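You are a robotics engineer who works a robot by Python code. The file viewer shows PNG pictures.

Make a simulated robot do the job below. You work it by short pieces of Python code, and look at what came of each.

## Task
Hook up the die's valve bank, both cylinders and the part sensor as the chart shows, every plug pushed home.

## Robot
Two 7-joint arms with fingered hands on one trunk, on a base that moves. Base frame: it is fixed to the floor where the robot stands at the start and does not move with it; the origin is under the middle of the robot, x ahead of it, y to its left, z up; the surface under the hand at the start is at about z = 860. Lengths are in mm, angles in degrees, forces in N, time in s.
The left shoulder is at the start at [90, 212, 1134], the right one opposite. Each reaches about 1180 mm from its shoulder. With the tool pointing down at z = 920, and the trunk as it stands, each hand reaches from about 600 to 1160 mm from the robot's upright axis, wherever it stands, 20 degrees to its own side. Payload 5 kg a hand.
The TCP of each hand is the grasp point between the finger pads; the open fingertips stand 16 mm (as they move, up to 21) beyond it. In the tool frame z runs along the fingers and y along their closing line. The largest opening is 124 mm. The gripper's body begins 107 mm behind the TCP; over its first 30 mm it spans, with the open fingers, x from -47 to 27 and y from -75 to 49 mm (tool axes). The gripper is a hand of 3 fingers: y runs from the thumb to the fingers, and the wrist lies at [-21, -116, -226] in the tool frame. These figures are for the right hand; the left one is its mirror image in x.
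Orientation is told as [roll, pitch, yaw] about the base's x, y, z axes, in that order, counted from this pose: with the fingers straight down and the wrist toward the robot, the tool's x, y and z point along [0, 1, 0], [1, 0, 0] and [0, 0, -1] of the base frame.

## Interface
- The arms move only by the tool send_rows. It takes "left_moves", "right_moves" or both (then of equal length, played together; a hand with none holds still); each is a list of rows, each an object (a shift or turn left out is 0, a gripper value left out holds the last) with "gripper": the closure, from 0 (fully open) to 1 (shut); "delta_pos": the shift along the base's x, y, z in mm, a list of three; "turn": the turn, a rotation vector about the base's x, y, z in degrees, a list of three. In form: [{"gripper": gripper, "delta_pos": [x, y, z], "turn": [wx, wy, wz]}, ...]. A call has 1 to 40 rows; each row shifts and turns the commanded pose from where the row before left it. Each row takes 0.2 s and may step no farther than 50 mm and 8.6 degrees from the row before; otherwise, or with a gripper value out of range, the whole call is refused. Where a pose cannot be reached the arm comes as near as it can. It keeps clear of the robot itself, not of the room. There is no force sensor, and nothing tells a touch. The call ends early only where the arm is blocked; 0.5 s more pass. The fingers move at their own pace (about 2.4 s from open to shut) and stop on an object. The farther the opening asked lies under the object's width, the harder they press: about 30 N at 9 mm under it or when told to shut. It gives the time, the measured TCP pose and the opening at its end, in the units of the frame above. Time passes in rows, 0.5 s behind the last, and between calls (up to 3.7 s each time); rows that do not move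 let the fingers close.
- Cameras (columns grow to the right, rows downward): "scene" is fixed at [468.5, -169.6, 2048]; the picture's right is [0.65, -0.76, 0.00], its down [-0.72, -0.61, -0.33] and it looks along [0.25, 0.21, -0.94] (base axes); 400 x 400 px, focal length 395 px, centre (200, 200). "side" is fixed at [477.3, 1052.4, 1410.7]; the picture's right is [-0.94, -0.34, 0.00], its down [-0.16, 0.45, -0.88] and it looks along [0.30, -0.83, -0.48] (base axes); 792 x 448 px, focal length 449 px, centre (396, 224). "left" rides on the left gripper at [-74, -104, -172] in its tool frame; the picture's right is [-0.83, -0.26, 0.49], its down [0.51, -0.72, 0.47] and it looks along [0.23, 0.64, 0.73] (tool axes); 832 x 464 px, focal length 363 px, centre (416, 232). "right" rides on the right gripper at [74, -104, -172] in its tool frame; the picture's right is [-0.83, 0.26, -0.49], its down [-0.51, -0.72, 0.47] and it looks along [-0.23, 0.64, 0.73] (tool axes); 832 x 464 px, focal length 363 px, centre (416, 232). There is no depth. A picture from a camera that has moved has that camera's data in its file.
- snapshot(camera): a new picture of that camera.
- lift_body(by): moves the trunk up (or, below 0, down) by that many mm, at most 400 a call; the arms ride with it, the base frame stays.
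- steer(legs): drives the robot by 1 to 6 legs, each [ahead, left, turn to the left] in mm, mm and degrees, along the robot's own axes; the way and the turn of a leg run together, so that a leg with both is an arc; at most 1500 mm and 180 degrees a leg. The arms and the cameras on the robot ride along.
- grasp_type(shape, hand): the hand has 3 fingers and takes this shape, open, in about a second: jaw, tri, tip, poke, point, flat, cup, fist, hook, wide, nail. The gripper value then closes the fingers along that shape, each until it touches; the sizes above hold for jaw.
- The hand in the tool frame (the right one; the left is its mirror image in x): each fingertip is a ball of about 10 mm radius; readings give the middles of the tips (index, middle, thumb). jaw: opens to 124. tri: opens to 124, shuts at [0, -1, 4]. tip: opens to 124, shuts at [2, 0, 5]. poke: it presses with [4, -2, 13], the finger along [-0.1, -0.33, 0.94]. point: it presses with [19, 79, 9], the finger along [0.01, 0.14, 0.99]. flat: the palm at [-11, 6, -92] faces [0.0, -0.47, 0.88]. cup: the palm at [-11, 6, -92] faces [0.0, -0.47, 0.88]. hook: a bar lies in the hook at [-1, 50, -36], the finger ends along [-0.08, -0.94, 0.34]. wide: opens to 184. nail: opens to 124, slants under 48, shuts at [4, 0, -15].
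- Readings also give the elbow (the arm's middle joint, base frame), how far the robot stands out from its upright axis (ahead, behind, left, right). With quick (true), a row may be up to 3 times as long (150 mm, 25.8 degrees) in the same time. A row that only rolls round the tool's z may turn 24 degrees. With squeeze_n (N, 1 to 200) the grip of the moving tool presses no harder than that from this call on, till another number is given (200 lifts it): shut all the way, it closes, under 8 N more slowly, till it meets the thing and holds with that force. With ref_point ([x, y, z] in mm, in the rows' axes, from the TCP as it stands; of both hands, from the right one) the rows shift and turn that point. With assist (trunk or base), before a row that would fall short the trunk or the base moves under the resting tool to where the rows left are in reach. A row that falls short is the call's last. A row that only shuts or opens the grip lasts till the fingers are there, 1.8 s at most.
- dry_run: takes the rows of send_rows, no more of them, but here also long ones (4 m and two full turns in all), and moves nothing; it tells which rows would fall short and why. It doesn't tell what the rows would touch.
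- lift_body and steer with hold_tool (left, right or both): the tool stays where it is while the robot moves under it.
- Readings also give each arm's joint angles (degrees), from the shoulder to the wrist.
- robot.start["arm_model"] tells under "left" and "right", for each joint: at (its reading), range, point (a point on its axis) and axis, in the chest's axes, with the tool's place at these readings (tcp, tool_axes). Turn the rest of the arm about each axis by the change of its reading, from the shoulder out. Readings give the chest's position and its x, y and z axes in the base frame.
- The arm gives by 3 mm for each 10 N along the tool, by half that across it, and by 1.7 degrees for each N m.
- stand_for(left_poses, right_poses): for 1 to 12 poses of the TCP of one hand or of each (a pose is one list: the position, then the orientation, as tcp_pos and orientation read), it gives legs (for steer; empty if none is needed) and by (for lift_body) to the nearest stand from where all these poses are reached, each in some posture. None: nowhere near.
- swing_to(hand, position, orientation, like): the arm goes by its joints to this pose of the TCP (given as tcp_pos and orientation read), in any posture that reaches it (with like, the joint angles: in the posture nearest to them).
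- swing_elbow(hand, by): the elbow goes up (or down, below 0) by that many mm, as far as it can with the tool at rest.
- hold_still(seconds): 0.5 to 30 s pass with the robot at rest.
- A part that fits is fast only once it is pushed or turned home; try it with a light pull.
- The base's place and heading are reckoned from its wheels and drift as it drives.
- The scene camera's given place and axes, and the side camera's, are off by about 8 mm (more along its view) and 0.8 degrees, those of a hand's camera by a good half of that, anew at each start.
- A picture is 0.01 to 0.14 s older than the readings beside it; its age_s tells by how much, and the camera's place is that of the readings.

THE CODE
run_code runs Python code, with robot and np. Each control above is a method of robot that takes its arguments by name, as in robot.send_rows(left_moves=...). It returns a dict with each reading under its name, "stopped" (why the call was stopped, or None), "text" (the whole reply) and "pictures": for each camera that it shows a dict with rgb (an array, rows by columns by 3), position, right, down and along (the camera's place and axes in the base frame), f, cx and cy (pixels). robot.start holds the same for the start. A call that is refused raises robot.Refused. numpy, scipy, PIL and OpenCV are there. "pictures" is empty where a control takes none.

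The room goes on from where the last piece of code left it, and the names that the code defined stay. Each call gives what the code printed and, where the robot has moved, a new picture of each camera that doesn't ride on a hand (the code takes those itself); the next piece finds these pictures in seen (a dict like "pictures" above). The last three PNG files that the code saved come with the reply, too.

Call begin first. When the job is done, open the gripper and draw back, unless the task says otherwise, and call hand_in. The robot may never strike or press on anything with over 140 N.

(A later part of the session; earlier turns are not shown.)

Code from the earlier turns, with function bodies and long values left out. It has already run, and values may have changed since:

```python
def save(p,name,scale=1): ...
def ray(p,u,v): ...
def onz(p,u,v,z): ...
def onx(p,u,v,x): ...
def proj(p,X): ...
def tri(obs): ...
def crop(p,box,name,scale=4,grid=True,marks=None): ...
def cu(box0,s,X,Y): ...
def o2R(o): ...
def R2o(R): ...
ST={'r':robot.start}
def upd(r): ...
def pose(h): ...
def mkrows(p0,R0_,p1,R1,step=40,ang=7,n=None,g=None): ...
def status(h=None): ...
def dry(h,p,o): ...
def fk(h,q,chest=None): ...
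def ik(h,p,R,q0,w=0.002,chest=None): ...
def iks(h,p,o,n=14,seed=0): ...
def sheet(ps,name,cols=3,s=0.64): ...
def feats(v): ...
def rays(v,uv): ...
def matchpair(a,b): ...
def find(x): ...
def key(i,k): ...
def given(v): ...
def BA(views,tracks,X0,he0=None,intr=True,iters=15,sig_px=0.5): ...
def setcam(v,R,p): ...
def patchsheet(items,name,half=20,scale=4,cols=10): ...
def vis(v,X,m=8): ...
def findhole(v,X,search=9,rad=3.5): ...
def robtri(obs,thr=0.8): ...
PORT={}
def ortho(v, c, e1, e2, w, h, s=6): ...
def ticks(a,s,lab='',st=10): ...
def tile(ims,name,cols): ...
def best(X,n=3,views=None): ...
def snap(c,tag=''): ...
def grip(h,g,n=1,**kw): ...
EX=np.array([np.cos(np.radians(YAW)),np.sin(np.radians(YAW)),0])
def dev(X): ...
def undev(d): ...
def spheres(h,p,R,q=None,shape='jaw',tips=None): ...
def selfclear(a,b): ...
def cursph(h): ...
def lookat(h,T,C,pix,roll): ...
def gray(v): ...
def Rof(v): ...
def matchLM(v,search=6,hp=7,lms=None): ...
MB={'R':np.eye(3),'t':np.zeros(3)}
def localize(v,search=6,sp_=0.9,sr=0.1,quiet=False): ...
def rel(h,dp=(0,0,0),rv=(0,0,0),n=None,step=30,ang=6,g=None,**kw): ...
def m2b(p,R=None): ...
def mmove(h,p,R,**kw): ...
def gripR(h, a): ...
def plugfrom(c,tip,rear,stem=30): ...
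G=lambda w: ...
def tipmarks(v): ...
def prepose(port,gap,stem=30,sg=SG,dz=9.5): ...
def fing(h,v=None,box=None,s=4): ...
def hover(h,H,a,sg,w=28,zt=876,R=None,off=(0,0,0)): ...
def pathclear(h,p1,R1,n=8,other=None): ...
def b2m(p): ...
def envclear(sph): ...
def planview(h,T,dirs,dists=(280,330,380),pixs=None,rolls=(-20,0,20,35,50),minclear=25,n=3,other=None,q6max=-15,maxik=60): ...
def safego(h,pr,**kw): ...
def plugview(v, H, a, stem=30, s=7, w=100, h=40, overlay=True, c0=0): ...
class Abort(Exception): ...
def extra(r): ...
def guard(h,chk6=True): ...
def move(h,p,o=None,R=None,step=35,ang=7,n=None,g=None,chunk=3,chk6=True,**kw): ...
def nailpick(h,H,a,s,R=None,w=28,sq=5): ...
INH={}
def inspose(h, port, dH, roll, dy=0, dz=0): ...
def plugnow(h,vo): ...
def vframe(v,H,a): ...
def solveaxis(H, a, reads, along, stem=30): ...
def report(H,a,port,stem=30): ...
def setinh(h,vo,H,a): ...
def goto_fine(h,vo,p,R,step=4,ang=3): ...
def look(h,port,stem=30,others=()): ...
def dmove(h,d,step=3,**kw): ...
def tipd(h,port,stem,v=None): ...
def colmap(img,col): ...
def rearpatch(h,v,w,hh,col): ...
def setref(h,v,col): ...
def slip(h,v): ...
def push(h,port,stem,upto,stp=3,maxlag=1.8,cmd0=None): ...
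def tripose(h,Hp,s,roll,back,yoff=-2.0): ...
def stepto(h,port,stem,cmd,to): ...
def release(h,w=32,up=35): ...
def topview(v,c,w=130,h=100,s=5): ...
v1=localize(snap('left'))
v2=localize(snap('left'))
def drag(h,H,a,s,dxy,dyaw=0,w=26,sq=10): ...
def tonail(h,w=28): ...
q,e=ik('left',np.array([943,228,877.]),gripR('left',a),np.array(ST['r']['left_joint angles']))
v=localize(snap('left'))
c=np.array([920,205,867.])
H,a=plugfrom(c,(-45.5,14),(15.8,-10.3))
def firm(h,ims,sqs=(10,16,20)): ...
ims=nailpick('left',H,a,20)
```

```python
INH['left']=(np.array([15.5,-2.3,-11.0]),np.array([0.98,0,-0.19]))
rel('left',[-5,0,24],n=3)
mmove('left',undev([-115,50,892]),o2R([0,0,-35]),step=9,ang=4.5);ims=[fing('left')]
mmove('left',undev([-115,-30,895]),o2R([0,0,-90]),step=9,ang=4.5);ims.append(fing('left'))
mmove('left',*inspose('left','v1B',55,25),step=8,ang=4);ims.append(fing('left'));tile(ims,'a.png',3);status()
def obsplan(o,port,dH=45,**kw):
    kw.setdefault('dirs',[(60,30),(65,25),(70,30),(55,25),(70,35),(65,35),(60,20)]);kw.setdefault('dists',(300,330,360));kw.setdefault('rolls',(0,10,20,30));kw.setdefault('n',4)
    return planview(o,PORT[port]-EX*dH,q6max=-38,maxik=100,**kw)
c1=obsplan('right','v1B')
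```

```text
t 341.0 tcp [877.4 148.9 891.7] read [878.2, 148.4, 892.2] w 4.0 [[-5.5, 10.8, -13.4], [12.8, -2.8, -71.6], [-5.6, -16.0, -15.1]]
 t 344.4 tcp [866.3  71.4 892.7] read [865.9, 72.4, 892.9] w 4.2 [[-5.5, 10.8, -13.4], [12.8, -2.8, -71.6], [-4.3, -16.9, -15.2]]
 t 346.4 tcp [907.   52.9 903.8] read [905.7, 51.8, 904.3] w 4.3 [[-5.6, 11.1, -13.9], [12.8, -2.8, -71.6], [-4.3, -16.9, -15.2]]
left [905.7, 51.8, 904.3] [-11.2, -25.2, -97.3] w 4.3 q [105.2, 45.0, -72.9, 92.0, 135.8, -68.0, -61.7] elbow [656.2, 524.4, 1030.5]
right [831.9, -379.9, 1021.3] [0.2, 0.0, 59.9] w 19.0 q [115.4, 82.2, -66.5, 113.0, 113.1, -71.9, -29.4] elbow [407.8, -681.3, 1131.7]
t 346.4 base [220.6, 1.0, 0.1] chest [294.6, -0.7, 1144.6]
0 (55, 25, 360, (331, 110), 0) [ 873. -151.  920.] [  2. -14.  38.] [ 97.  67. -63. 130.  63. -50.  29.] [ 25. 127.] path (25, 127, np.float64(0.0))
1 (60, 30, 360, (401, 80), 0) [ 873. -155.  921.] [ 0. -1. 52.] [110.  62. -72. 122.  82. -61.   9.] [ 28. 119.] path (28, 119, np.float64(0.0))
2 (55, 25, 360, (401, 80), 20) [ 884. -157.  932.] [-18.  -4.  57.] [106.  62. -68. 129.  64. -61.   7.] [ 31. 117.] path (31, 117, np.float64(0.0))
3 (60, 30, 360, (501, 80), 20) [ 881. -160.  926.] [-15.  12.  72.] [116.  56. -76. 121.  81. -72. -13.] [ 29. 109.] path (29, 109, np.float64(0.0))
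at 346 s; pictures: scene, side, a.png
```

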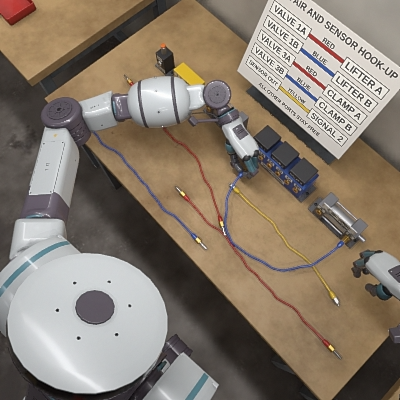

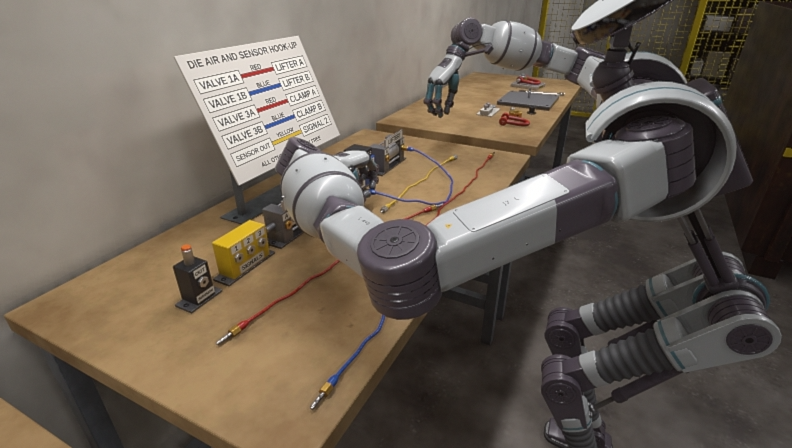

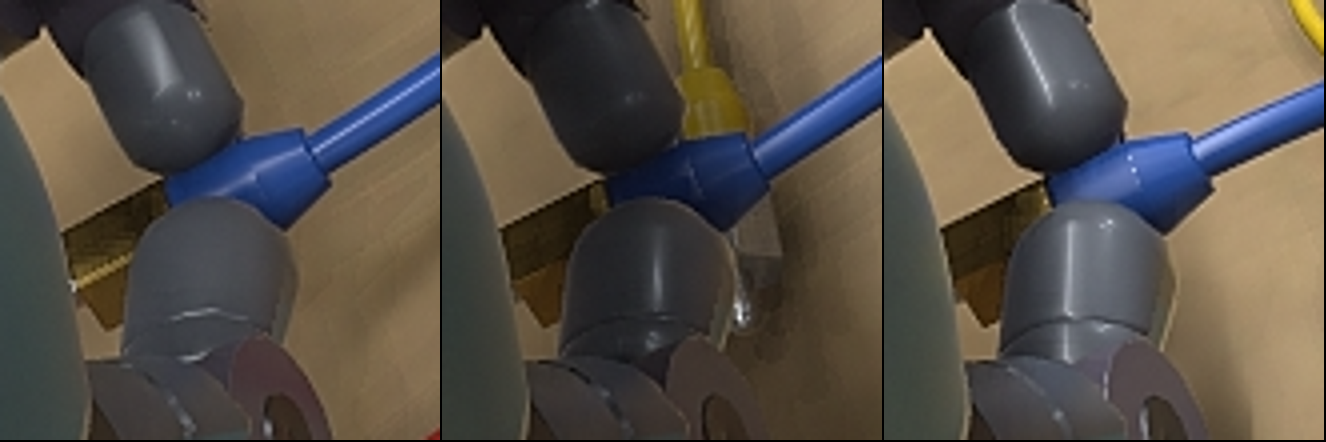

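```python
upd(robot.swing_elbow(hand='left',by=50))
safego('right',c1[2]);status('right')
vl,vo,H,a=look('left','v1B');save(vl,'b.png')
```

```text
right [882.4, -158.8, 933.0] [-17.7, -4.4, 56.6] w 19.0 q [111.3, 63.2, -73.9, 129.2, 65.5, -58.8, 8.3] elbow [551.7, -622.6, 1090.6]
t 350.6 base [220.6, 1.0, 0.1] chest [293.7, -1.3, 1144.4]
loc 148 right n 186 med 0.19 corr [0.06, 0.02, 0.01, -0.04, 0.05, -0.7]
loc 149 left n 10 med 0.54 corr [0.09, -0.01, 0.04, 1.38, -0.47, 0.05]
tip rel. port (d,left,up) [-25.26, -1.9, 1.09] yaw -0.1 pitch-up -0.0
w 4.7
at 351 s; pictures: scene, side, a.png, b.png
```

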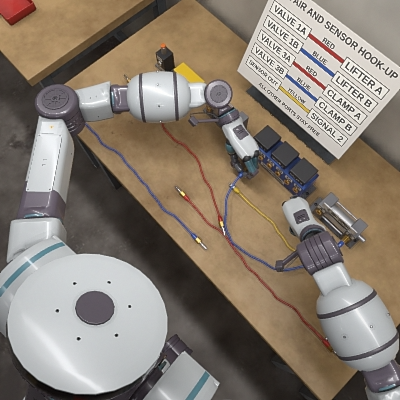

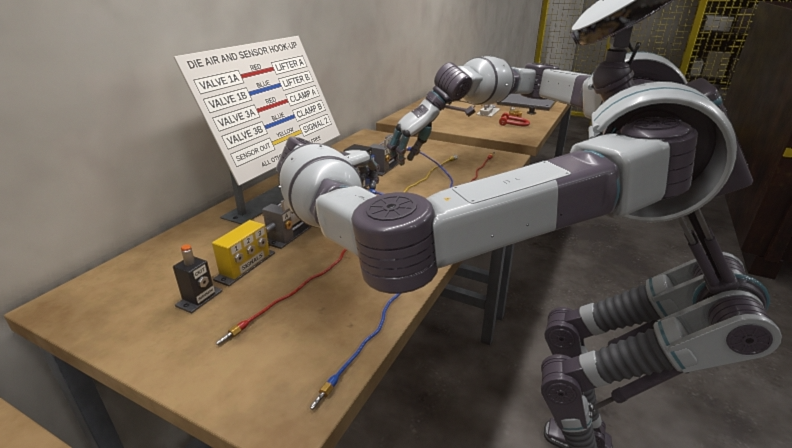

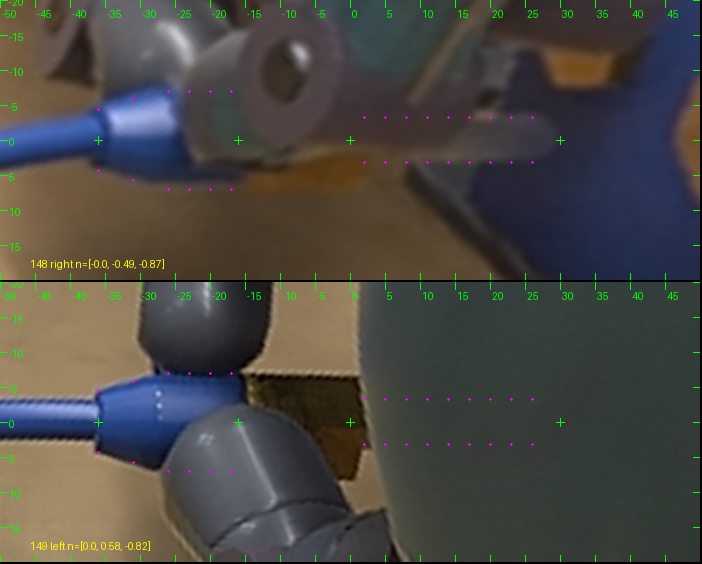

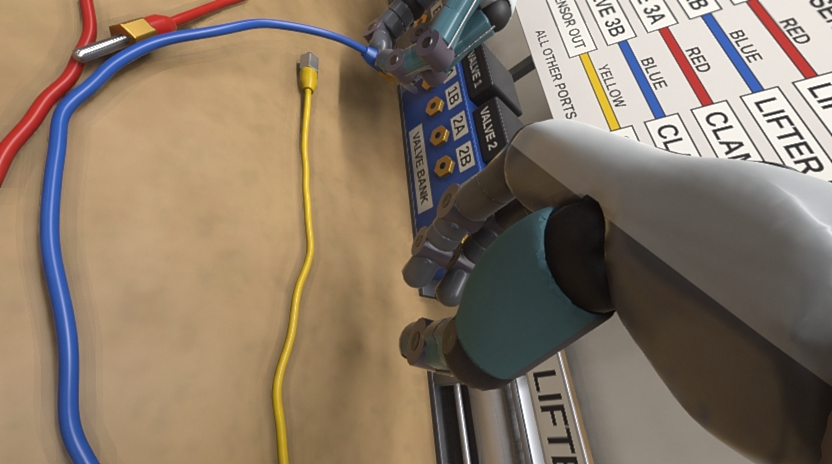

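```python
M=matchLM(vo,3);crop(vo,(200,0,832,464),'a.png',2,False,[m[1] for m in M])
M=matchLM(vl,3);print(len(M))
```

```text
200
at 351 s; pictures: a.png
```

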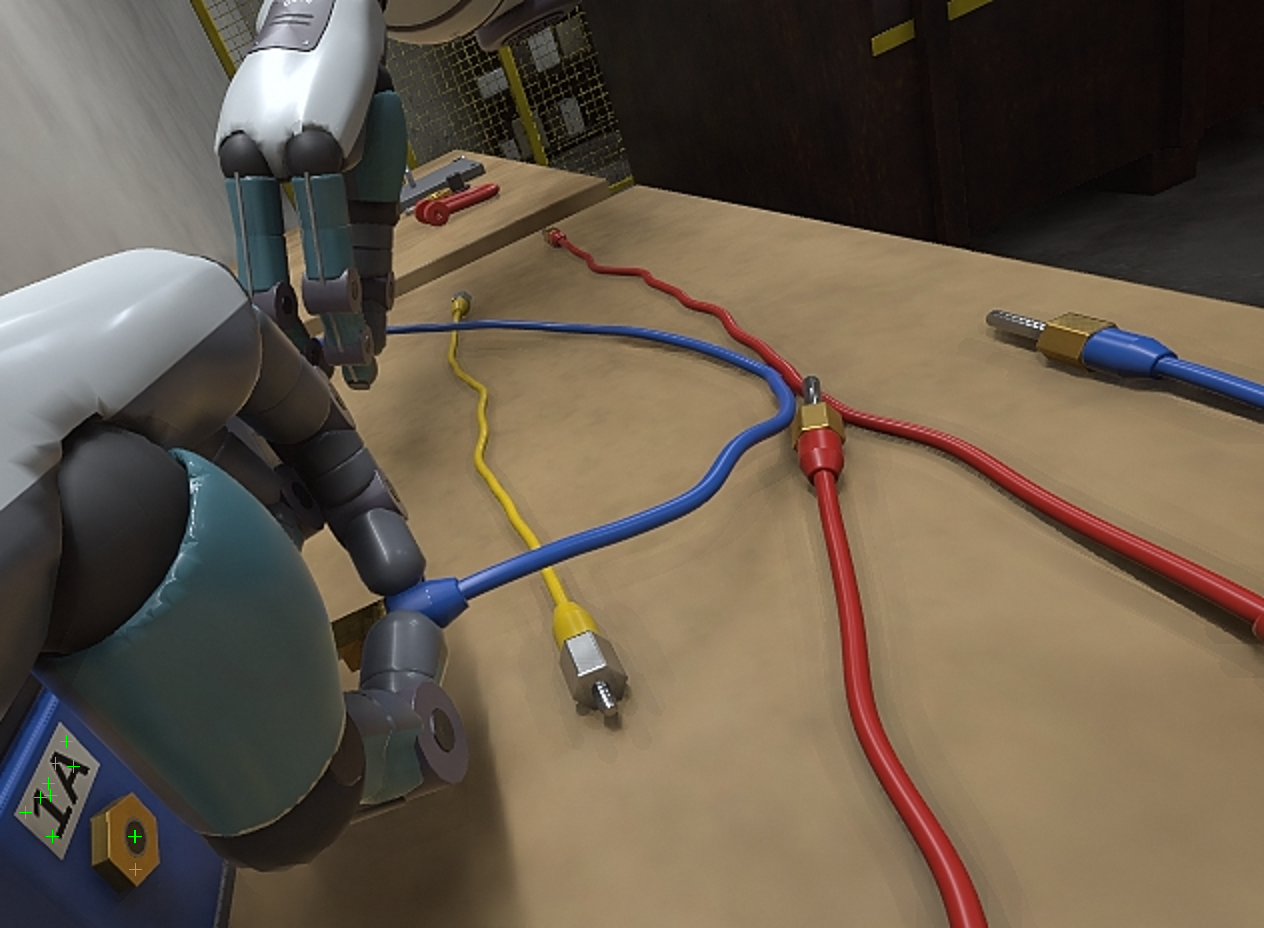

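```python
H2,a2=solveaxis(H,a,[(vl,[(25,-0.75),(-36,-0.5)]),(vo,[(-36,0.2),(0,0.65)])],[(vl,28.6,-0.75,30),(vo,-36,0.2,-36)])
report(H2,a2,'v1B');setinh('left',vo,H2,a2)
goto_fine('left',vo,*inspose('left','v1B',38,25))
vl,vo,H,a=look('left','v1B')
```

```text
along [-0.4 -0. ]
tip rel. port (d,left,up) [-25.44, -0.22, 1.02] yaw 0.8 pitch-up -0.3
in hand [15.16, -3.37, -11.5] [0.981, -0.016, -0.193]
loc 150 right n 180 med 0.19 corr [0.07, 0.08, -0.01, 0.39, 0.15, -0.58]
loc 151 left n 10 med 0.22 corr [0.03, 0.06, 0.04, 0.55, -1.45, 0.28]
tip rel. port (d,left,up) [-7.88, -0.22, -0.23] yaw -0.2 pitch-up -0.4
w 4.7
at 352 s; pictures: scene, side, a.png
```

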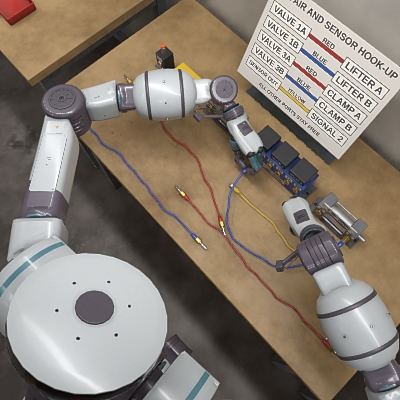

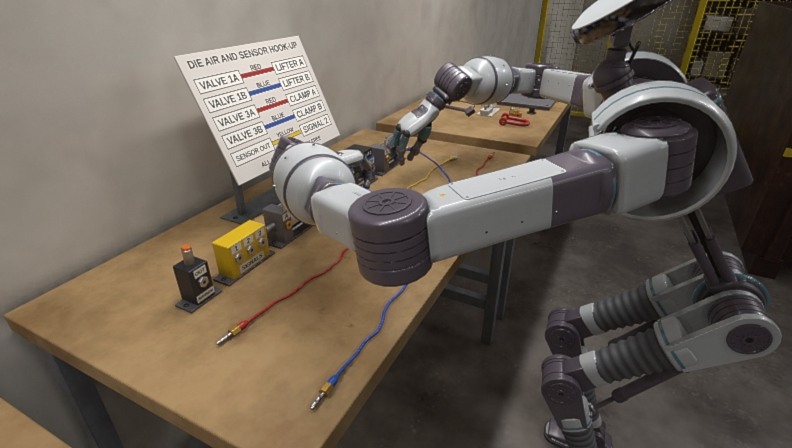

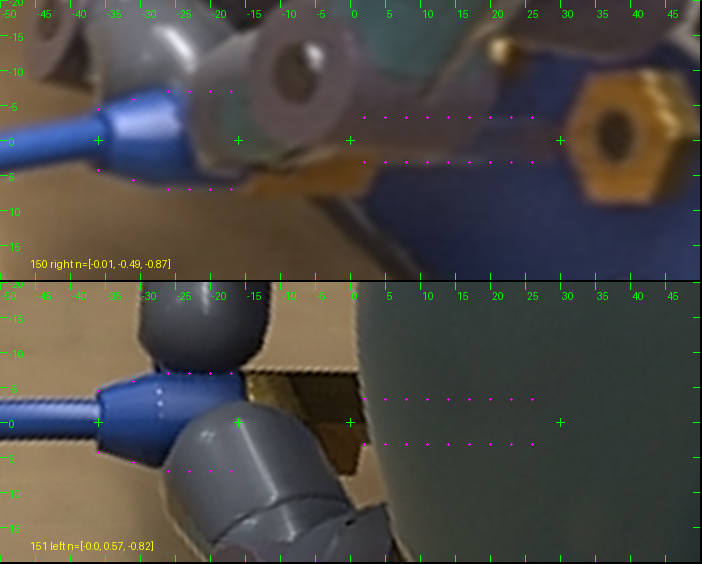

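```python
setref('left',vo,'blue')
dmove('left',[5,0.15,0.4]);cmd=push('left','v1B',30,19,stp=2.5,maxlag=3.6)
vl,vo,H,a=look('left','v1B')
```

```text
cmd -0.7 hand [-0.7, 0.6, -0.2] slip [0.0, 0.0] plug -0.7 w 4.7
cmd 1.8 hand [1.4, 1.2, -0.7] slip [0.0, 0.0] plug 1.4 w 4.7
cmd 4.3 hand [3.7, 1.6, -0.5] slip [-0.1, 0.1] plug 3.5 w 4.7
cmd 6.8 hand [6.6, 0.4, 0.1] slip [-0.1, 0.1] plug 6.5 w 4.7
cmd 9.3 hand [8.4, 0.9, 0.1] slip [-0.1, 0.1] plug 8.3 w 4.7
cmd 11.8 hand [10.2, 0.5, 0.2] slip [-0.1, 0.0] plug 10.1 w 4.7
cmd 14.3 hand [12.5, 0.8, 0.2] slip [-0.1, 0.0] plug 12.3 w 4.7
cmd 16.8 hand [15.1, 0.7, 0.3] slip [-0.1, 0.0] plug 14.9 w 4.7
cmd 19.0 hand [17.2, 0.7, 0.3] slip [0.0, 0.0] plug 17.2 w 4.7
loc 162 right n 171 med 0.2 corr [0.07, 0.06, -0.01, 0.47, -0.36, -0.1]
loc 163 left n 11 med 0.18 corr [0.06, 0.02, 0.06, 0.5, -0.08, -0.49]
tip rel. port (d,left,up) [17.21, 0.71, 0.34] yaw -0.2 pitch-up -0.3
w 4.7
at 359 s; pictures: scene, side, a.png
```

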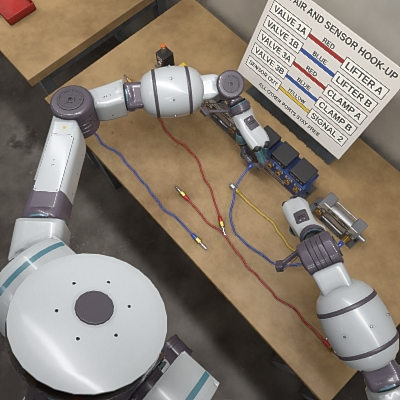

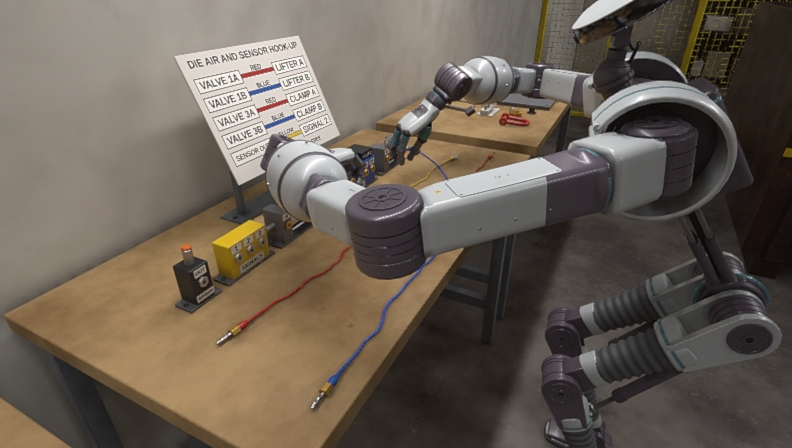

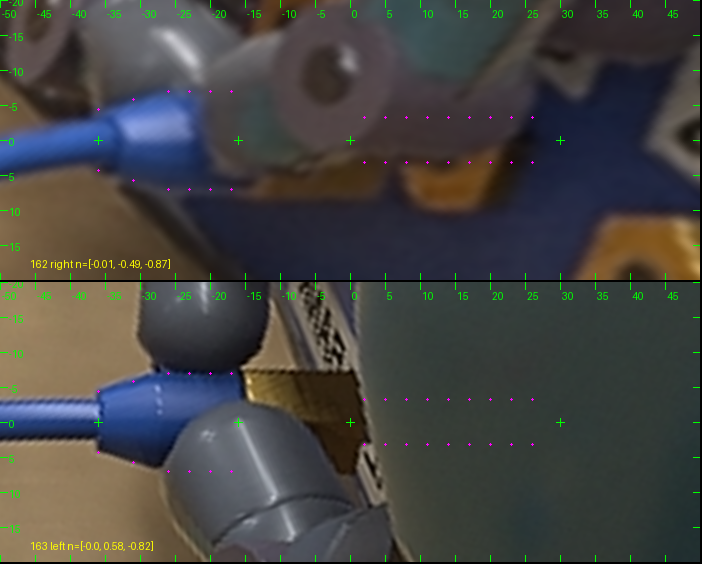

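```python
cmd=push('left','v1B',30,20.5,stp=1.5,maxlag=3.6,cmd0=cmd)
dmove('left',[-1.5,0,0]);release('left',30,38);rel('left',[-12,0,10],n=1)
def gapview(o,port,gap,stem=30):
    v=localize(snap(o));return plugview(v,PORT[port]-EX*gap,EX,stem)[0]
tile([gapview('right','v1B',11.5)],'a.png',1)
```

```text
cmd 20.5 hand [18.1, -0.3, 0.8] slip [-0.1, 0.0] plug 17.9 w 4.7
loc 166 right n 186 med 0.19 corr [0.08, 0.07, -0.01, -0.38, -0.24, -0.18]
at 364 s; pictures: scene, side, a.png
```

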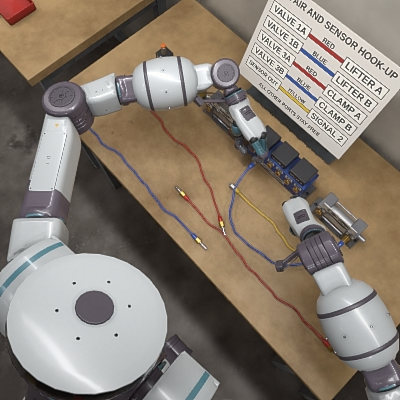

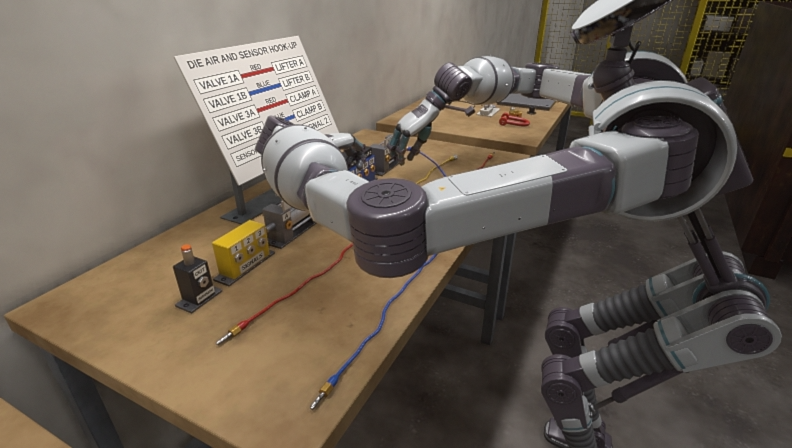

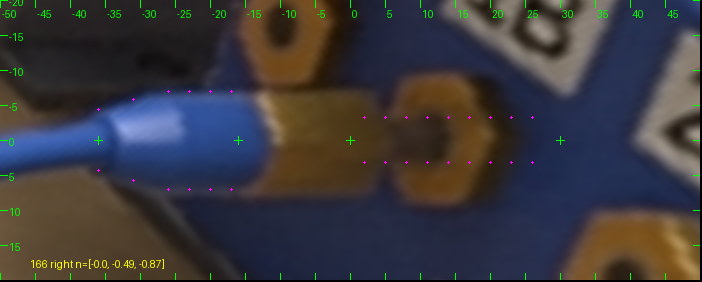

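```python
def regrip(h,port,gap,col,roll=15,back=10,s=20,w=30,stem=30):
    p,R=tripose(h,PORT[port]-EX*gap,s,roll,back,yoff=-1.5)
    pc,Rc=pose(h)
    mmove(h,p-R[:,2]*55-EX*8,R,step=12,ang=5)
    if ST['r'][h+'_shape']!='tri': upd(robot.grasp_type(shape='tri',hand=h))
    grip(h,G(w),2)
    v=localize(snap(h),quiet=True);goto_fine(h,v,p-R[:,2]*20,R,step=10)
    v=localize(snap(h),quiet=True);goto_fine(h,v,p-R[:,2]*7,R,step=5)
    v=localize(snap(h),quiet=True);goto_fine(h,v,p,R)
    v0=localize(snap(h));H,a=plugnow(h,v0);report(H,a,port,stem);i0=plugview(v0,H,a,stem)[0]
    r=grip(h,1,3,squeeze_n=30)
    v=localize(snap(h));H,a=plugnow(h,v);report(H,a,port,stem);print(r[h+'_gripper_width'],r[h+'_fingertips'])
    setref(h,v,col);return [i0,plugview(v,H,a,stem)[0]]
ims=regrip('left','v1B',12,'blue');tile(ims,'a.png',2)
if ST['r']['left_gripper_width']>8: cmd=push('left','v1B',30,37.5,stp=2,maxlag=8)
```

```text
loc 170 left n 3 med 0.4 corr [0.12, -0.04, 0.05, 0.7, -1.64, -0.18]
tip rel. port (d,left,up) [18.39, -0.36, -0.58] yaw 0.2 pitch-up 0.0
loc 171 left n 7 med 0.25 corr [0.05, -0.03, -0.02, 0.08, -0.61, 0.36]
tip rel. port (d,left,up) [17.34, 0.11, 0.14] yaw 0.1 pitch-up 0.0
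8.1 [[-13.7, 12.1, 4.2], [11.4, 14.5, 4.3], [-0.7, -15.3, 4.4]]
cmd 19.3 hand [17.1, -0.4, 0.4] slip [0.2, -0.1] plug 17.3 w 6.5
cmd 21.3 hand [18.4, -0.5, 0.3] slip [-0.1, -0.1] plug 18.3 w 6.5
cmd 23.3 hand [19.1, -0.4, 0.5] slip [-0.2, 0.0] plug 18.8 w 6.4
cmd 25.3 hand [20.1, -0.8, 0.2] slip [-0.8, 0.0] plug 19.4 w 6.5
cmd 27.3 hand [23.1, -0.5, 0.4] slip [-0.6, -0.1] plug 22.5 w 6.5
cmd 29.3 hand [25.2, -0.3, 0.1] slip [-0.9, 0.0] plug 24.3 w 6.4
cmd 31.3 hand [27.4, -0.5, -0.0] slip [-0.9, 0.0] plug 26.6 w 6.4
cmd 33.3 hand [29.5, -0.5, -0.0] slip [-0.8, 0.0] plug 28.7 w 6.5
cmd 35.3 hand [30.5, -0.6, -0.0] slip [-0.9, 0.0] plug 29.6 w 6.5
cmd 37.3 hand [30.5, -0.3, 0.2] slip [-1.1, 0.0] plug 29.3 w 6.5
at 382 s; pictures: scene, side, a.png
```

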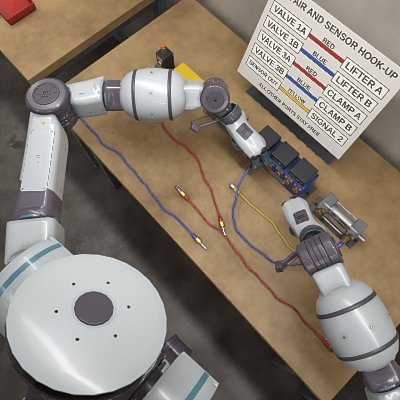

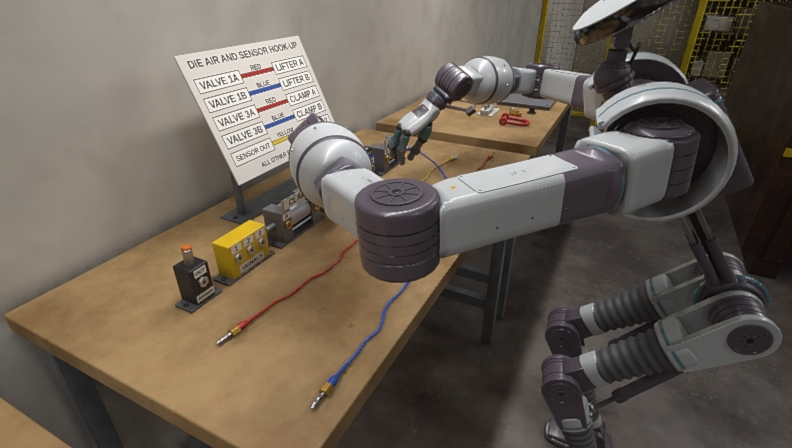

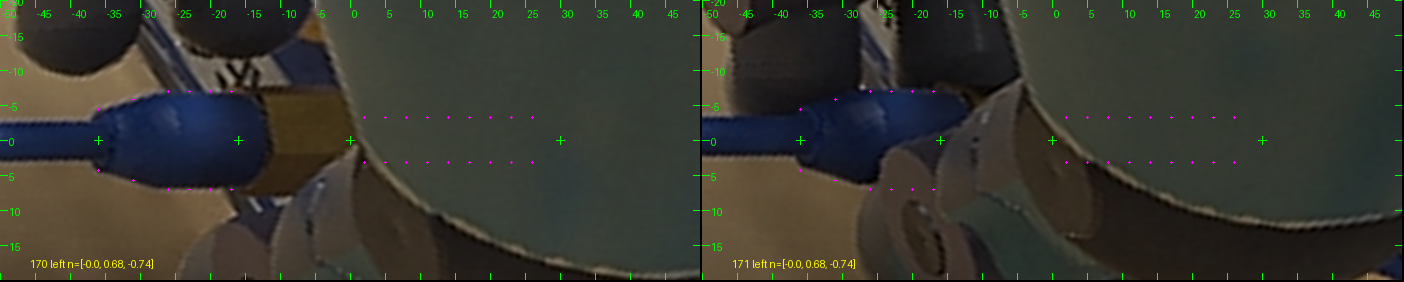

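```python
def seat(h,port,cmd,stem=30,w=30):
    for to in (stem-3,stem+6,stem+0.3): cmd=stepto(h,port,stem,cmd,to)
    release(h,w,38)
seat('left','v1B',cmd);rel('left',[-25,25,30],n=2)
tile([gapview('right','v1B',0)],'a.png',1)
```

```text
cmd 27.0 hand [28.5, 1.2, 0.7] slip [0.5, 0.1] plug 29.0 w 6.8
cmd 36.0 hand [30.2, 0.1, 0.0] slip [-0.9, 0.1] plug 29.4 w 6.8
cmd 30.3 hand [29.5, 0.4, 0.5] slip [-0.2, 0.1] plug 29.2 w 6.8
loc 186 right n 195 med 0.2 corr [0.06, 0.02, 0.03, -0.29, -0.26, 0.21]
at 389 s; pictures: scene, side, a.png
```

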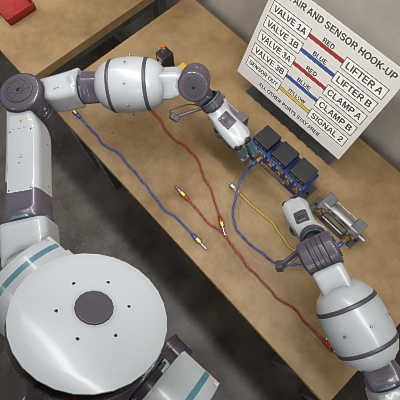

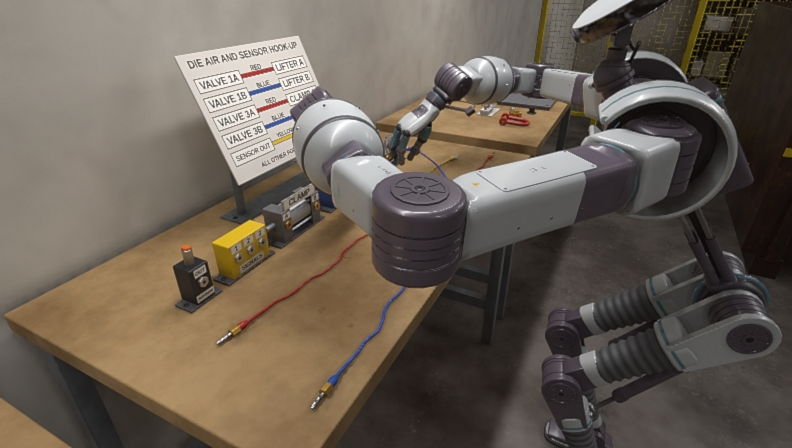

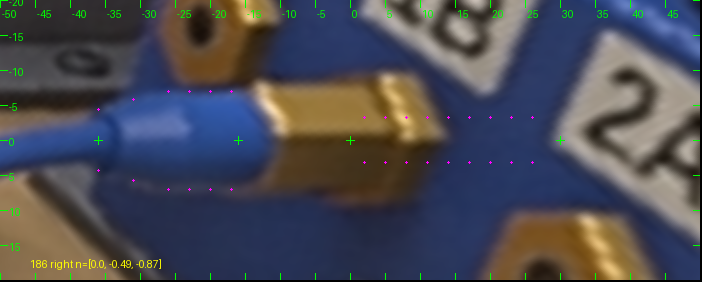

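```python
rel('right',[-10,-20,90],n=3);move('right',[840,-200,1040],[0,0,50])
move('left',[900,250,1020],[0,0,-70]);grip('left',G(20),1)
SV=[]
for p,o in [([910,480,1000],[0,0,-35]),([900,560,980],[0,-10,-5]),([920,630,980],[0,0,-10])]:
    move('left',p,o);SV.append(localize(snap('left')))
status('left');sheet(SV,'b.png',3,0.6)
c=np.array([945,570,867.]);tile([topview(SV[-1],c)],'a.png',1)
```

```text
loc 187 left n 27 med 0.3 corr [0.01, 0.01, 0.01, -0.11, -0.26, -0.22]
loc 188 left n 13 med 0.92 corr [-0.01, 0.02, 0.03, 0.16, -0.27, 0.06]
loc 189 left n 5 med 0.88 corr [0.0, -0.03, 0.03, 0.47, 0.34, 0.02]
left [918.0, 629.7, 980.3] [0.0, 0.3, -10.0] w 20.3 q [127.0, 86.7, -85.5, 93.4, 92.9, -61.3, -3.7] elbow [371.7, 686.7, 1144.1]
t 400.6 base [220.6, 1.0, 0.1] chest [293.0, -0.9, 1149.9]
at 401 s; pictures: scene, side, b.png, a.png
```

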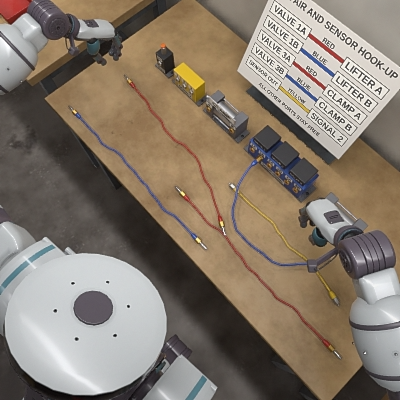

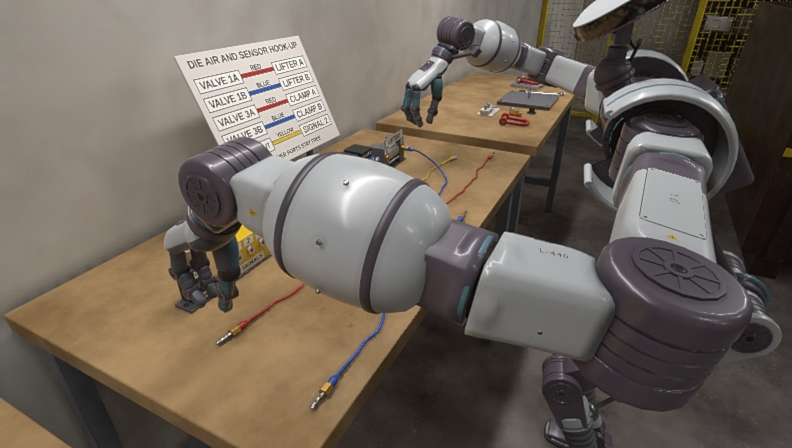

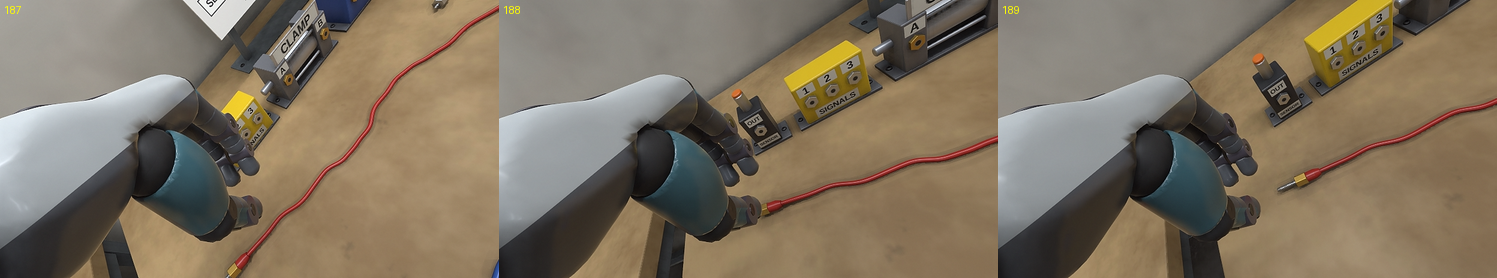

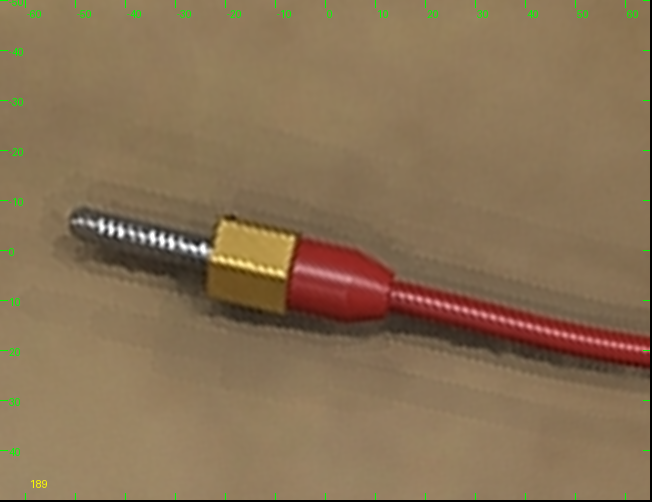

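```python
H,a=plugfrom(c,(-51,-5.7),(13,8.7));tonail('left')
ims=nailpick('left',H,a,20);firm('left',ims)
```

```text
len 65.6 H [944.2 591.9 867. ] dir 77.3
loc 190 left n 4 med 0.1 corr [0.01, -0.01, 0.04, 0.37, 0.6, -0.0]
hover [-0.2  0.8 21.3] [-0.1  0.1  0.2] 28.6
last [ 0.3  0.7 -6.1]
 t 409.0 tcp [941.2 576.2 854.5] read [940.4, 575.9, 854.5] w 28.7 [[-4.7, 23.1, -14.1], [12.4, -3.9, -56.4], [-1.6, -25.0, -16.1]]
 t 410.9 tcp [940.6 575.9 854.2] read [939.9, 575.6, 854.2] w 11.4 [[-6.1, 14.6, -15.3], [13.2, -4.4, -65.9], [-2.6, -17.3, -17.4]]
 t 411.9 tcp [940.6 576.3 867.7] read [940.2, 576.3, 866.3] w 10.9 [[-6.1, 14.6, -15.3], [12.3, -3.7, -68.7], [-2.6, -17.3, -17.4]]
 t 416.6 tcp [940.9 576.3 867.8] read [940.5, 576.3, 866.3] w 10.3 [[-6.1, 14.6, -15.3], [12.6, -3.7, -62.4], [-3.5, -17.8, -17.0]]
at 417 s; pictures: scene, side, a.png
```

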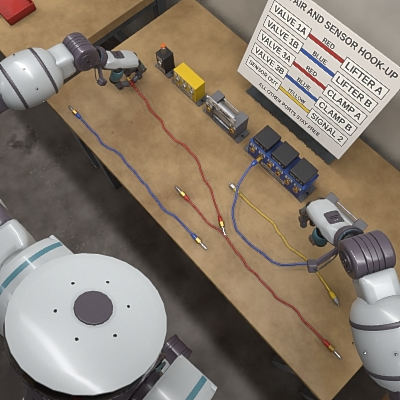

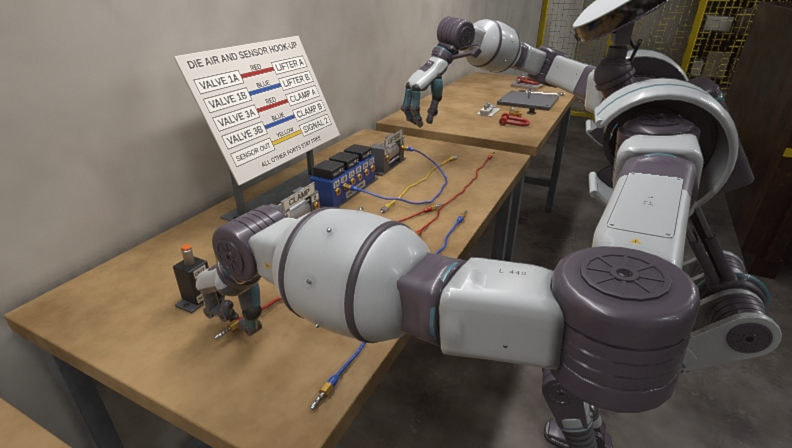

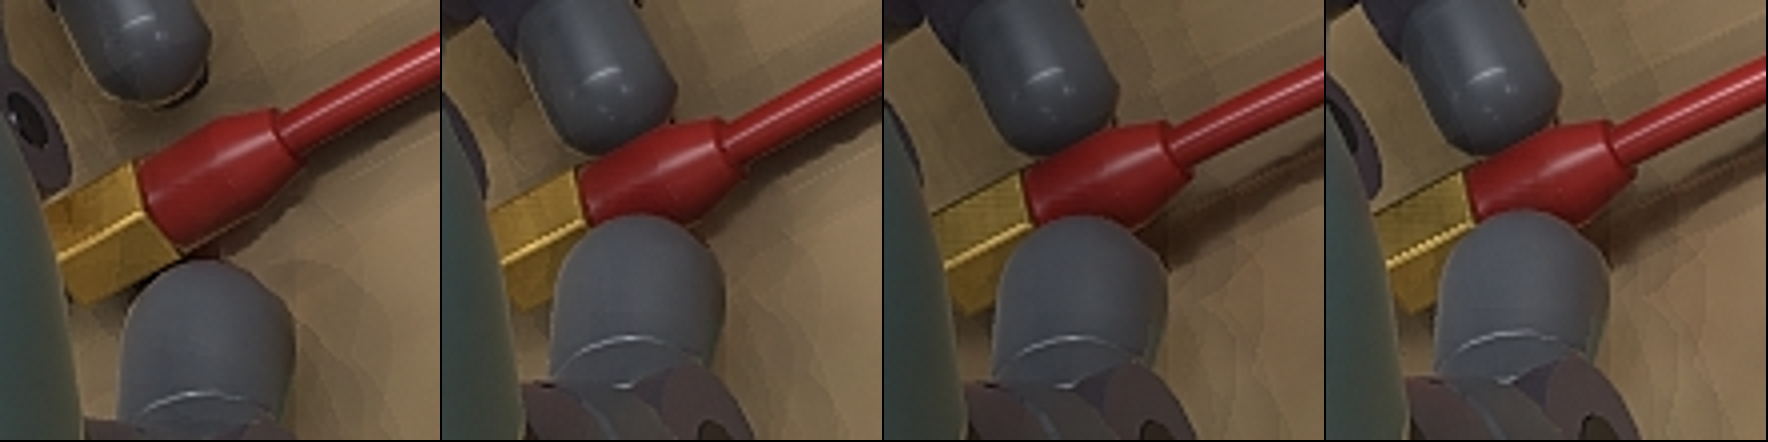

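```python
rel('left',[0,0,24],n=3)
mmove('left',undev([-110,380,892]),o2R([0,0,-45]),step=9,ang=4.5);ims=[fing('left')]
s1=robot.snapshot(camera='scene')['pictures']['scene']
mmove('left',undev([-100,300,895]),o2R([0,0,-70]),step=9,ang=4.5);ims.append(fing('left'))
s2=robot.snapshot(camera='scene')['pictures']['scene']
tile([crop(s,(50,50,300,300),None,2,False) for s in (s1,s2)]+ims[-1:],'a.png',3)
```

```text
t 420.9 tcp [923.6 477.3 891. ] read [923.5, 478.2, 890.7] w 10.3 [[-6.1, 14.6, -15.3], [12.6, -3.7, -62.4], [-3.5, -17.8, -17.0]]
 t 423.9 tcp [922.7 396.  895.2] read [923.2, 396.3, 895.4] w 7.4 [[-6.0, 12.2, -13.3], [13.3, -4.0, -64.8], [-2.9, -15.0, -17.2]]
at 424 s; pictures: scene, side, a.png
```

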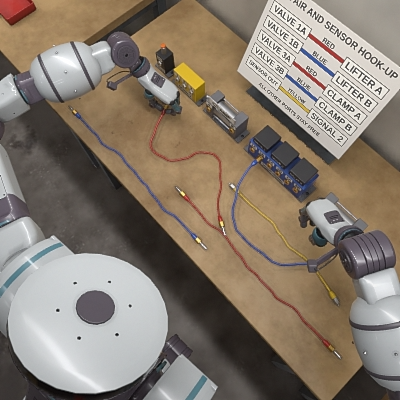

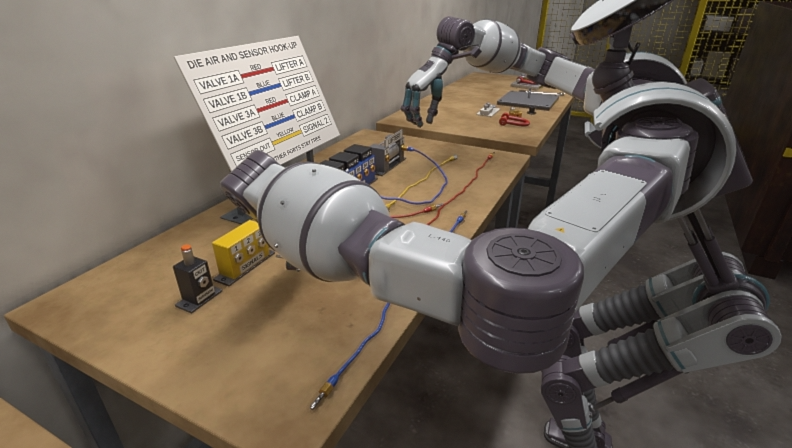

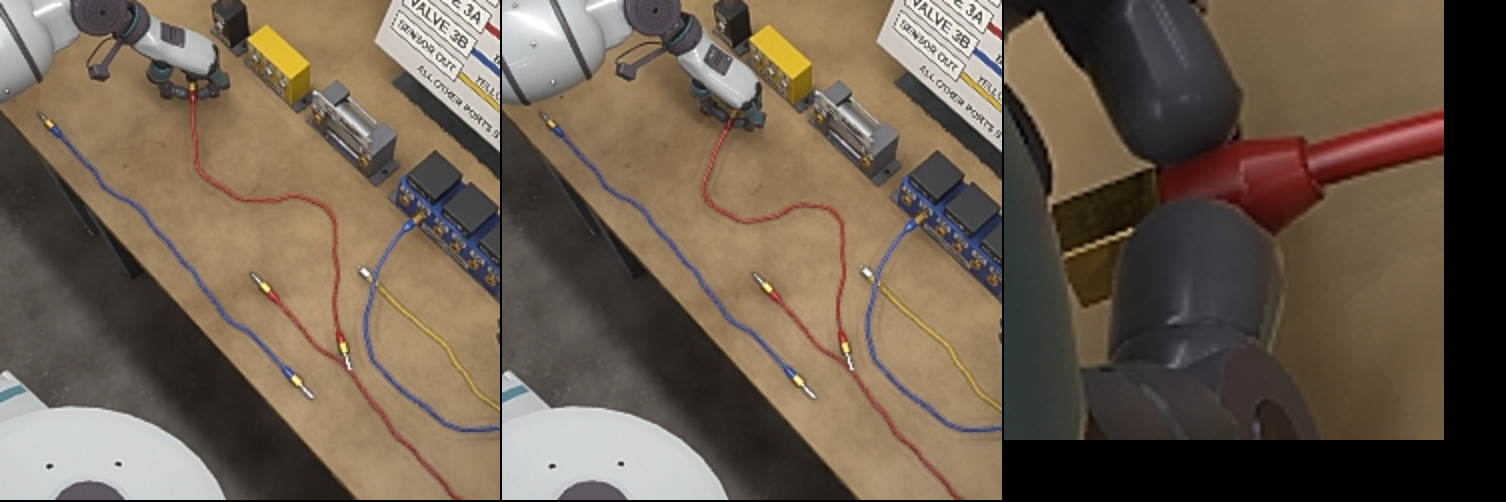

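```python
INH['left']=(np.array([15.2,-2.5,-11.0]),np.array([0.981,0,-0.19]))
mmove('left',undev([-90,220,897]),o2R([0,0,-92]),step=9,ang=4.5)
mmove('left',*inspose('left','cA',52,25),step=8,ang=4);tile([fing('left')],'a.png',1);status()
c1=obsplan('right','cA')
```

```text
t 428.9 tcp [938.9 289.6 903.9] read [939.1, 289.7, 904.0] w 5.4 [[-6.5, 11.6, -14.1], [12.7, -2.3, -71.5], [-2.5, -14.7, -17.3]]
left [939.1, 289.7, 904.0] [-11.1, -25.2, -97.5] w 5.4 q [109.7, 56.0, -77.8, 75.8, 145.4, -87.8, -79.3] elbow [603.0, 589.2, 1067.4]
right [840.2, -198.8, 1039.7] [0.1, 0.5, 50.0] w 19.0 q [119.6, 66.6, -66.7, 123.5, 94.5, -70.8, 8.2] elbow [529.9, -636.6, 1130.8]
t 428.9 base [220.6, 1.0, 0.1] chest [293.7, -1.1, 1144.4]
0 (65, 35, 300, (231, 300), 30) [1004.  205. 1030.] [-19. -34.  73.] [106.  25. -67. 104.  52. -39.   9.] [34. 45.] path (34, 45, np.float64(0.0))
1 (65, 35, 330, (231, 300), 30) [ 990.  184. 1047.] [-19. -34.  73.] [107.  28. -66. 108.  54. -40.  10.] [51. 67.] path (51, 67, np.float64(0.0))
2 (65, 35, 330, (231, 300), 20) [ 995.  171. 1035.] [ -9. -36.  62.] [104.  28. -63. 108.  49. -43.  20.] [38. 76.] path (38, 76, np.float64(0.0))
3 (70, 35, 330, (231, 300), 10) [1008.  162. 1021.] [  1. -35.  55.] [103.  29. -63. 105.  56. -40.  21.] [25. 86.] path (25, 86, np.float64(0.0))
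at 429 s; pictures: scene, side, a.png
```

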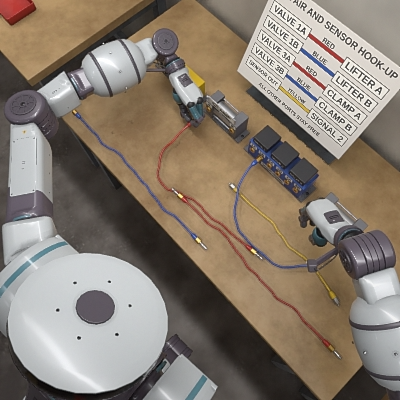

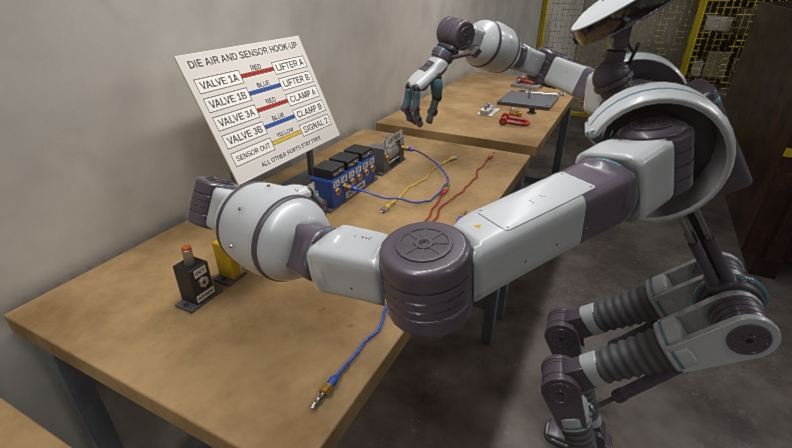

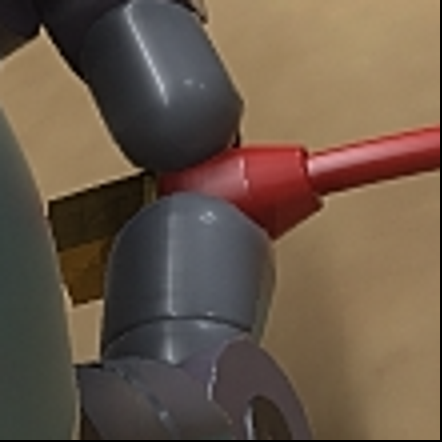

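```python
def armclear(h):
    s=cursph(h);return [round(envclear([x])) for x in s[:4]+s[-6:]]
print(armclear('left'))
safego('right',c1[1]);status('right')
vl,vo,H,a=look('left','cA');save(vl,'b.png')
```

```text
[22, 93, 75, 9, 121, 21, 114, 89, 44, 209]
right [989.5, 183.8, 1047.0] [-19.1, -34.1, 73.2] w 18.9 q [110.4, 28.8, -69.7, 107.6, 53.4, -37.7, 12.8] elbow [739.0, -412.8, 1043.6]
t 433.4 base [220.6, 1.1, 0.1] chest [293.2, -0.4, 1144.0]
loc 199 right n 76 med 0.13 corr [-0.01, 0.01, 0.03, -0.11, 0.07, -0.61]
loc 200 left n 49 med 0.29 corr [0.11, -0.02, -0.03, 0.69, -0.83, 0.23]
tip rel. port (d,left,up) [-23.56, 0.05, 0.86] yaw -0.2 pitch-up -0.1
w 3.7
at 434 s; pictures: scene, side, a.png, b.png
```

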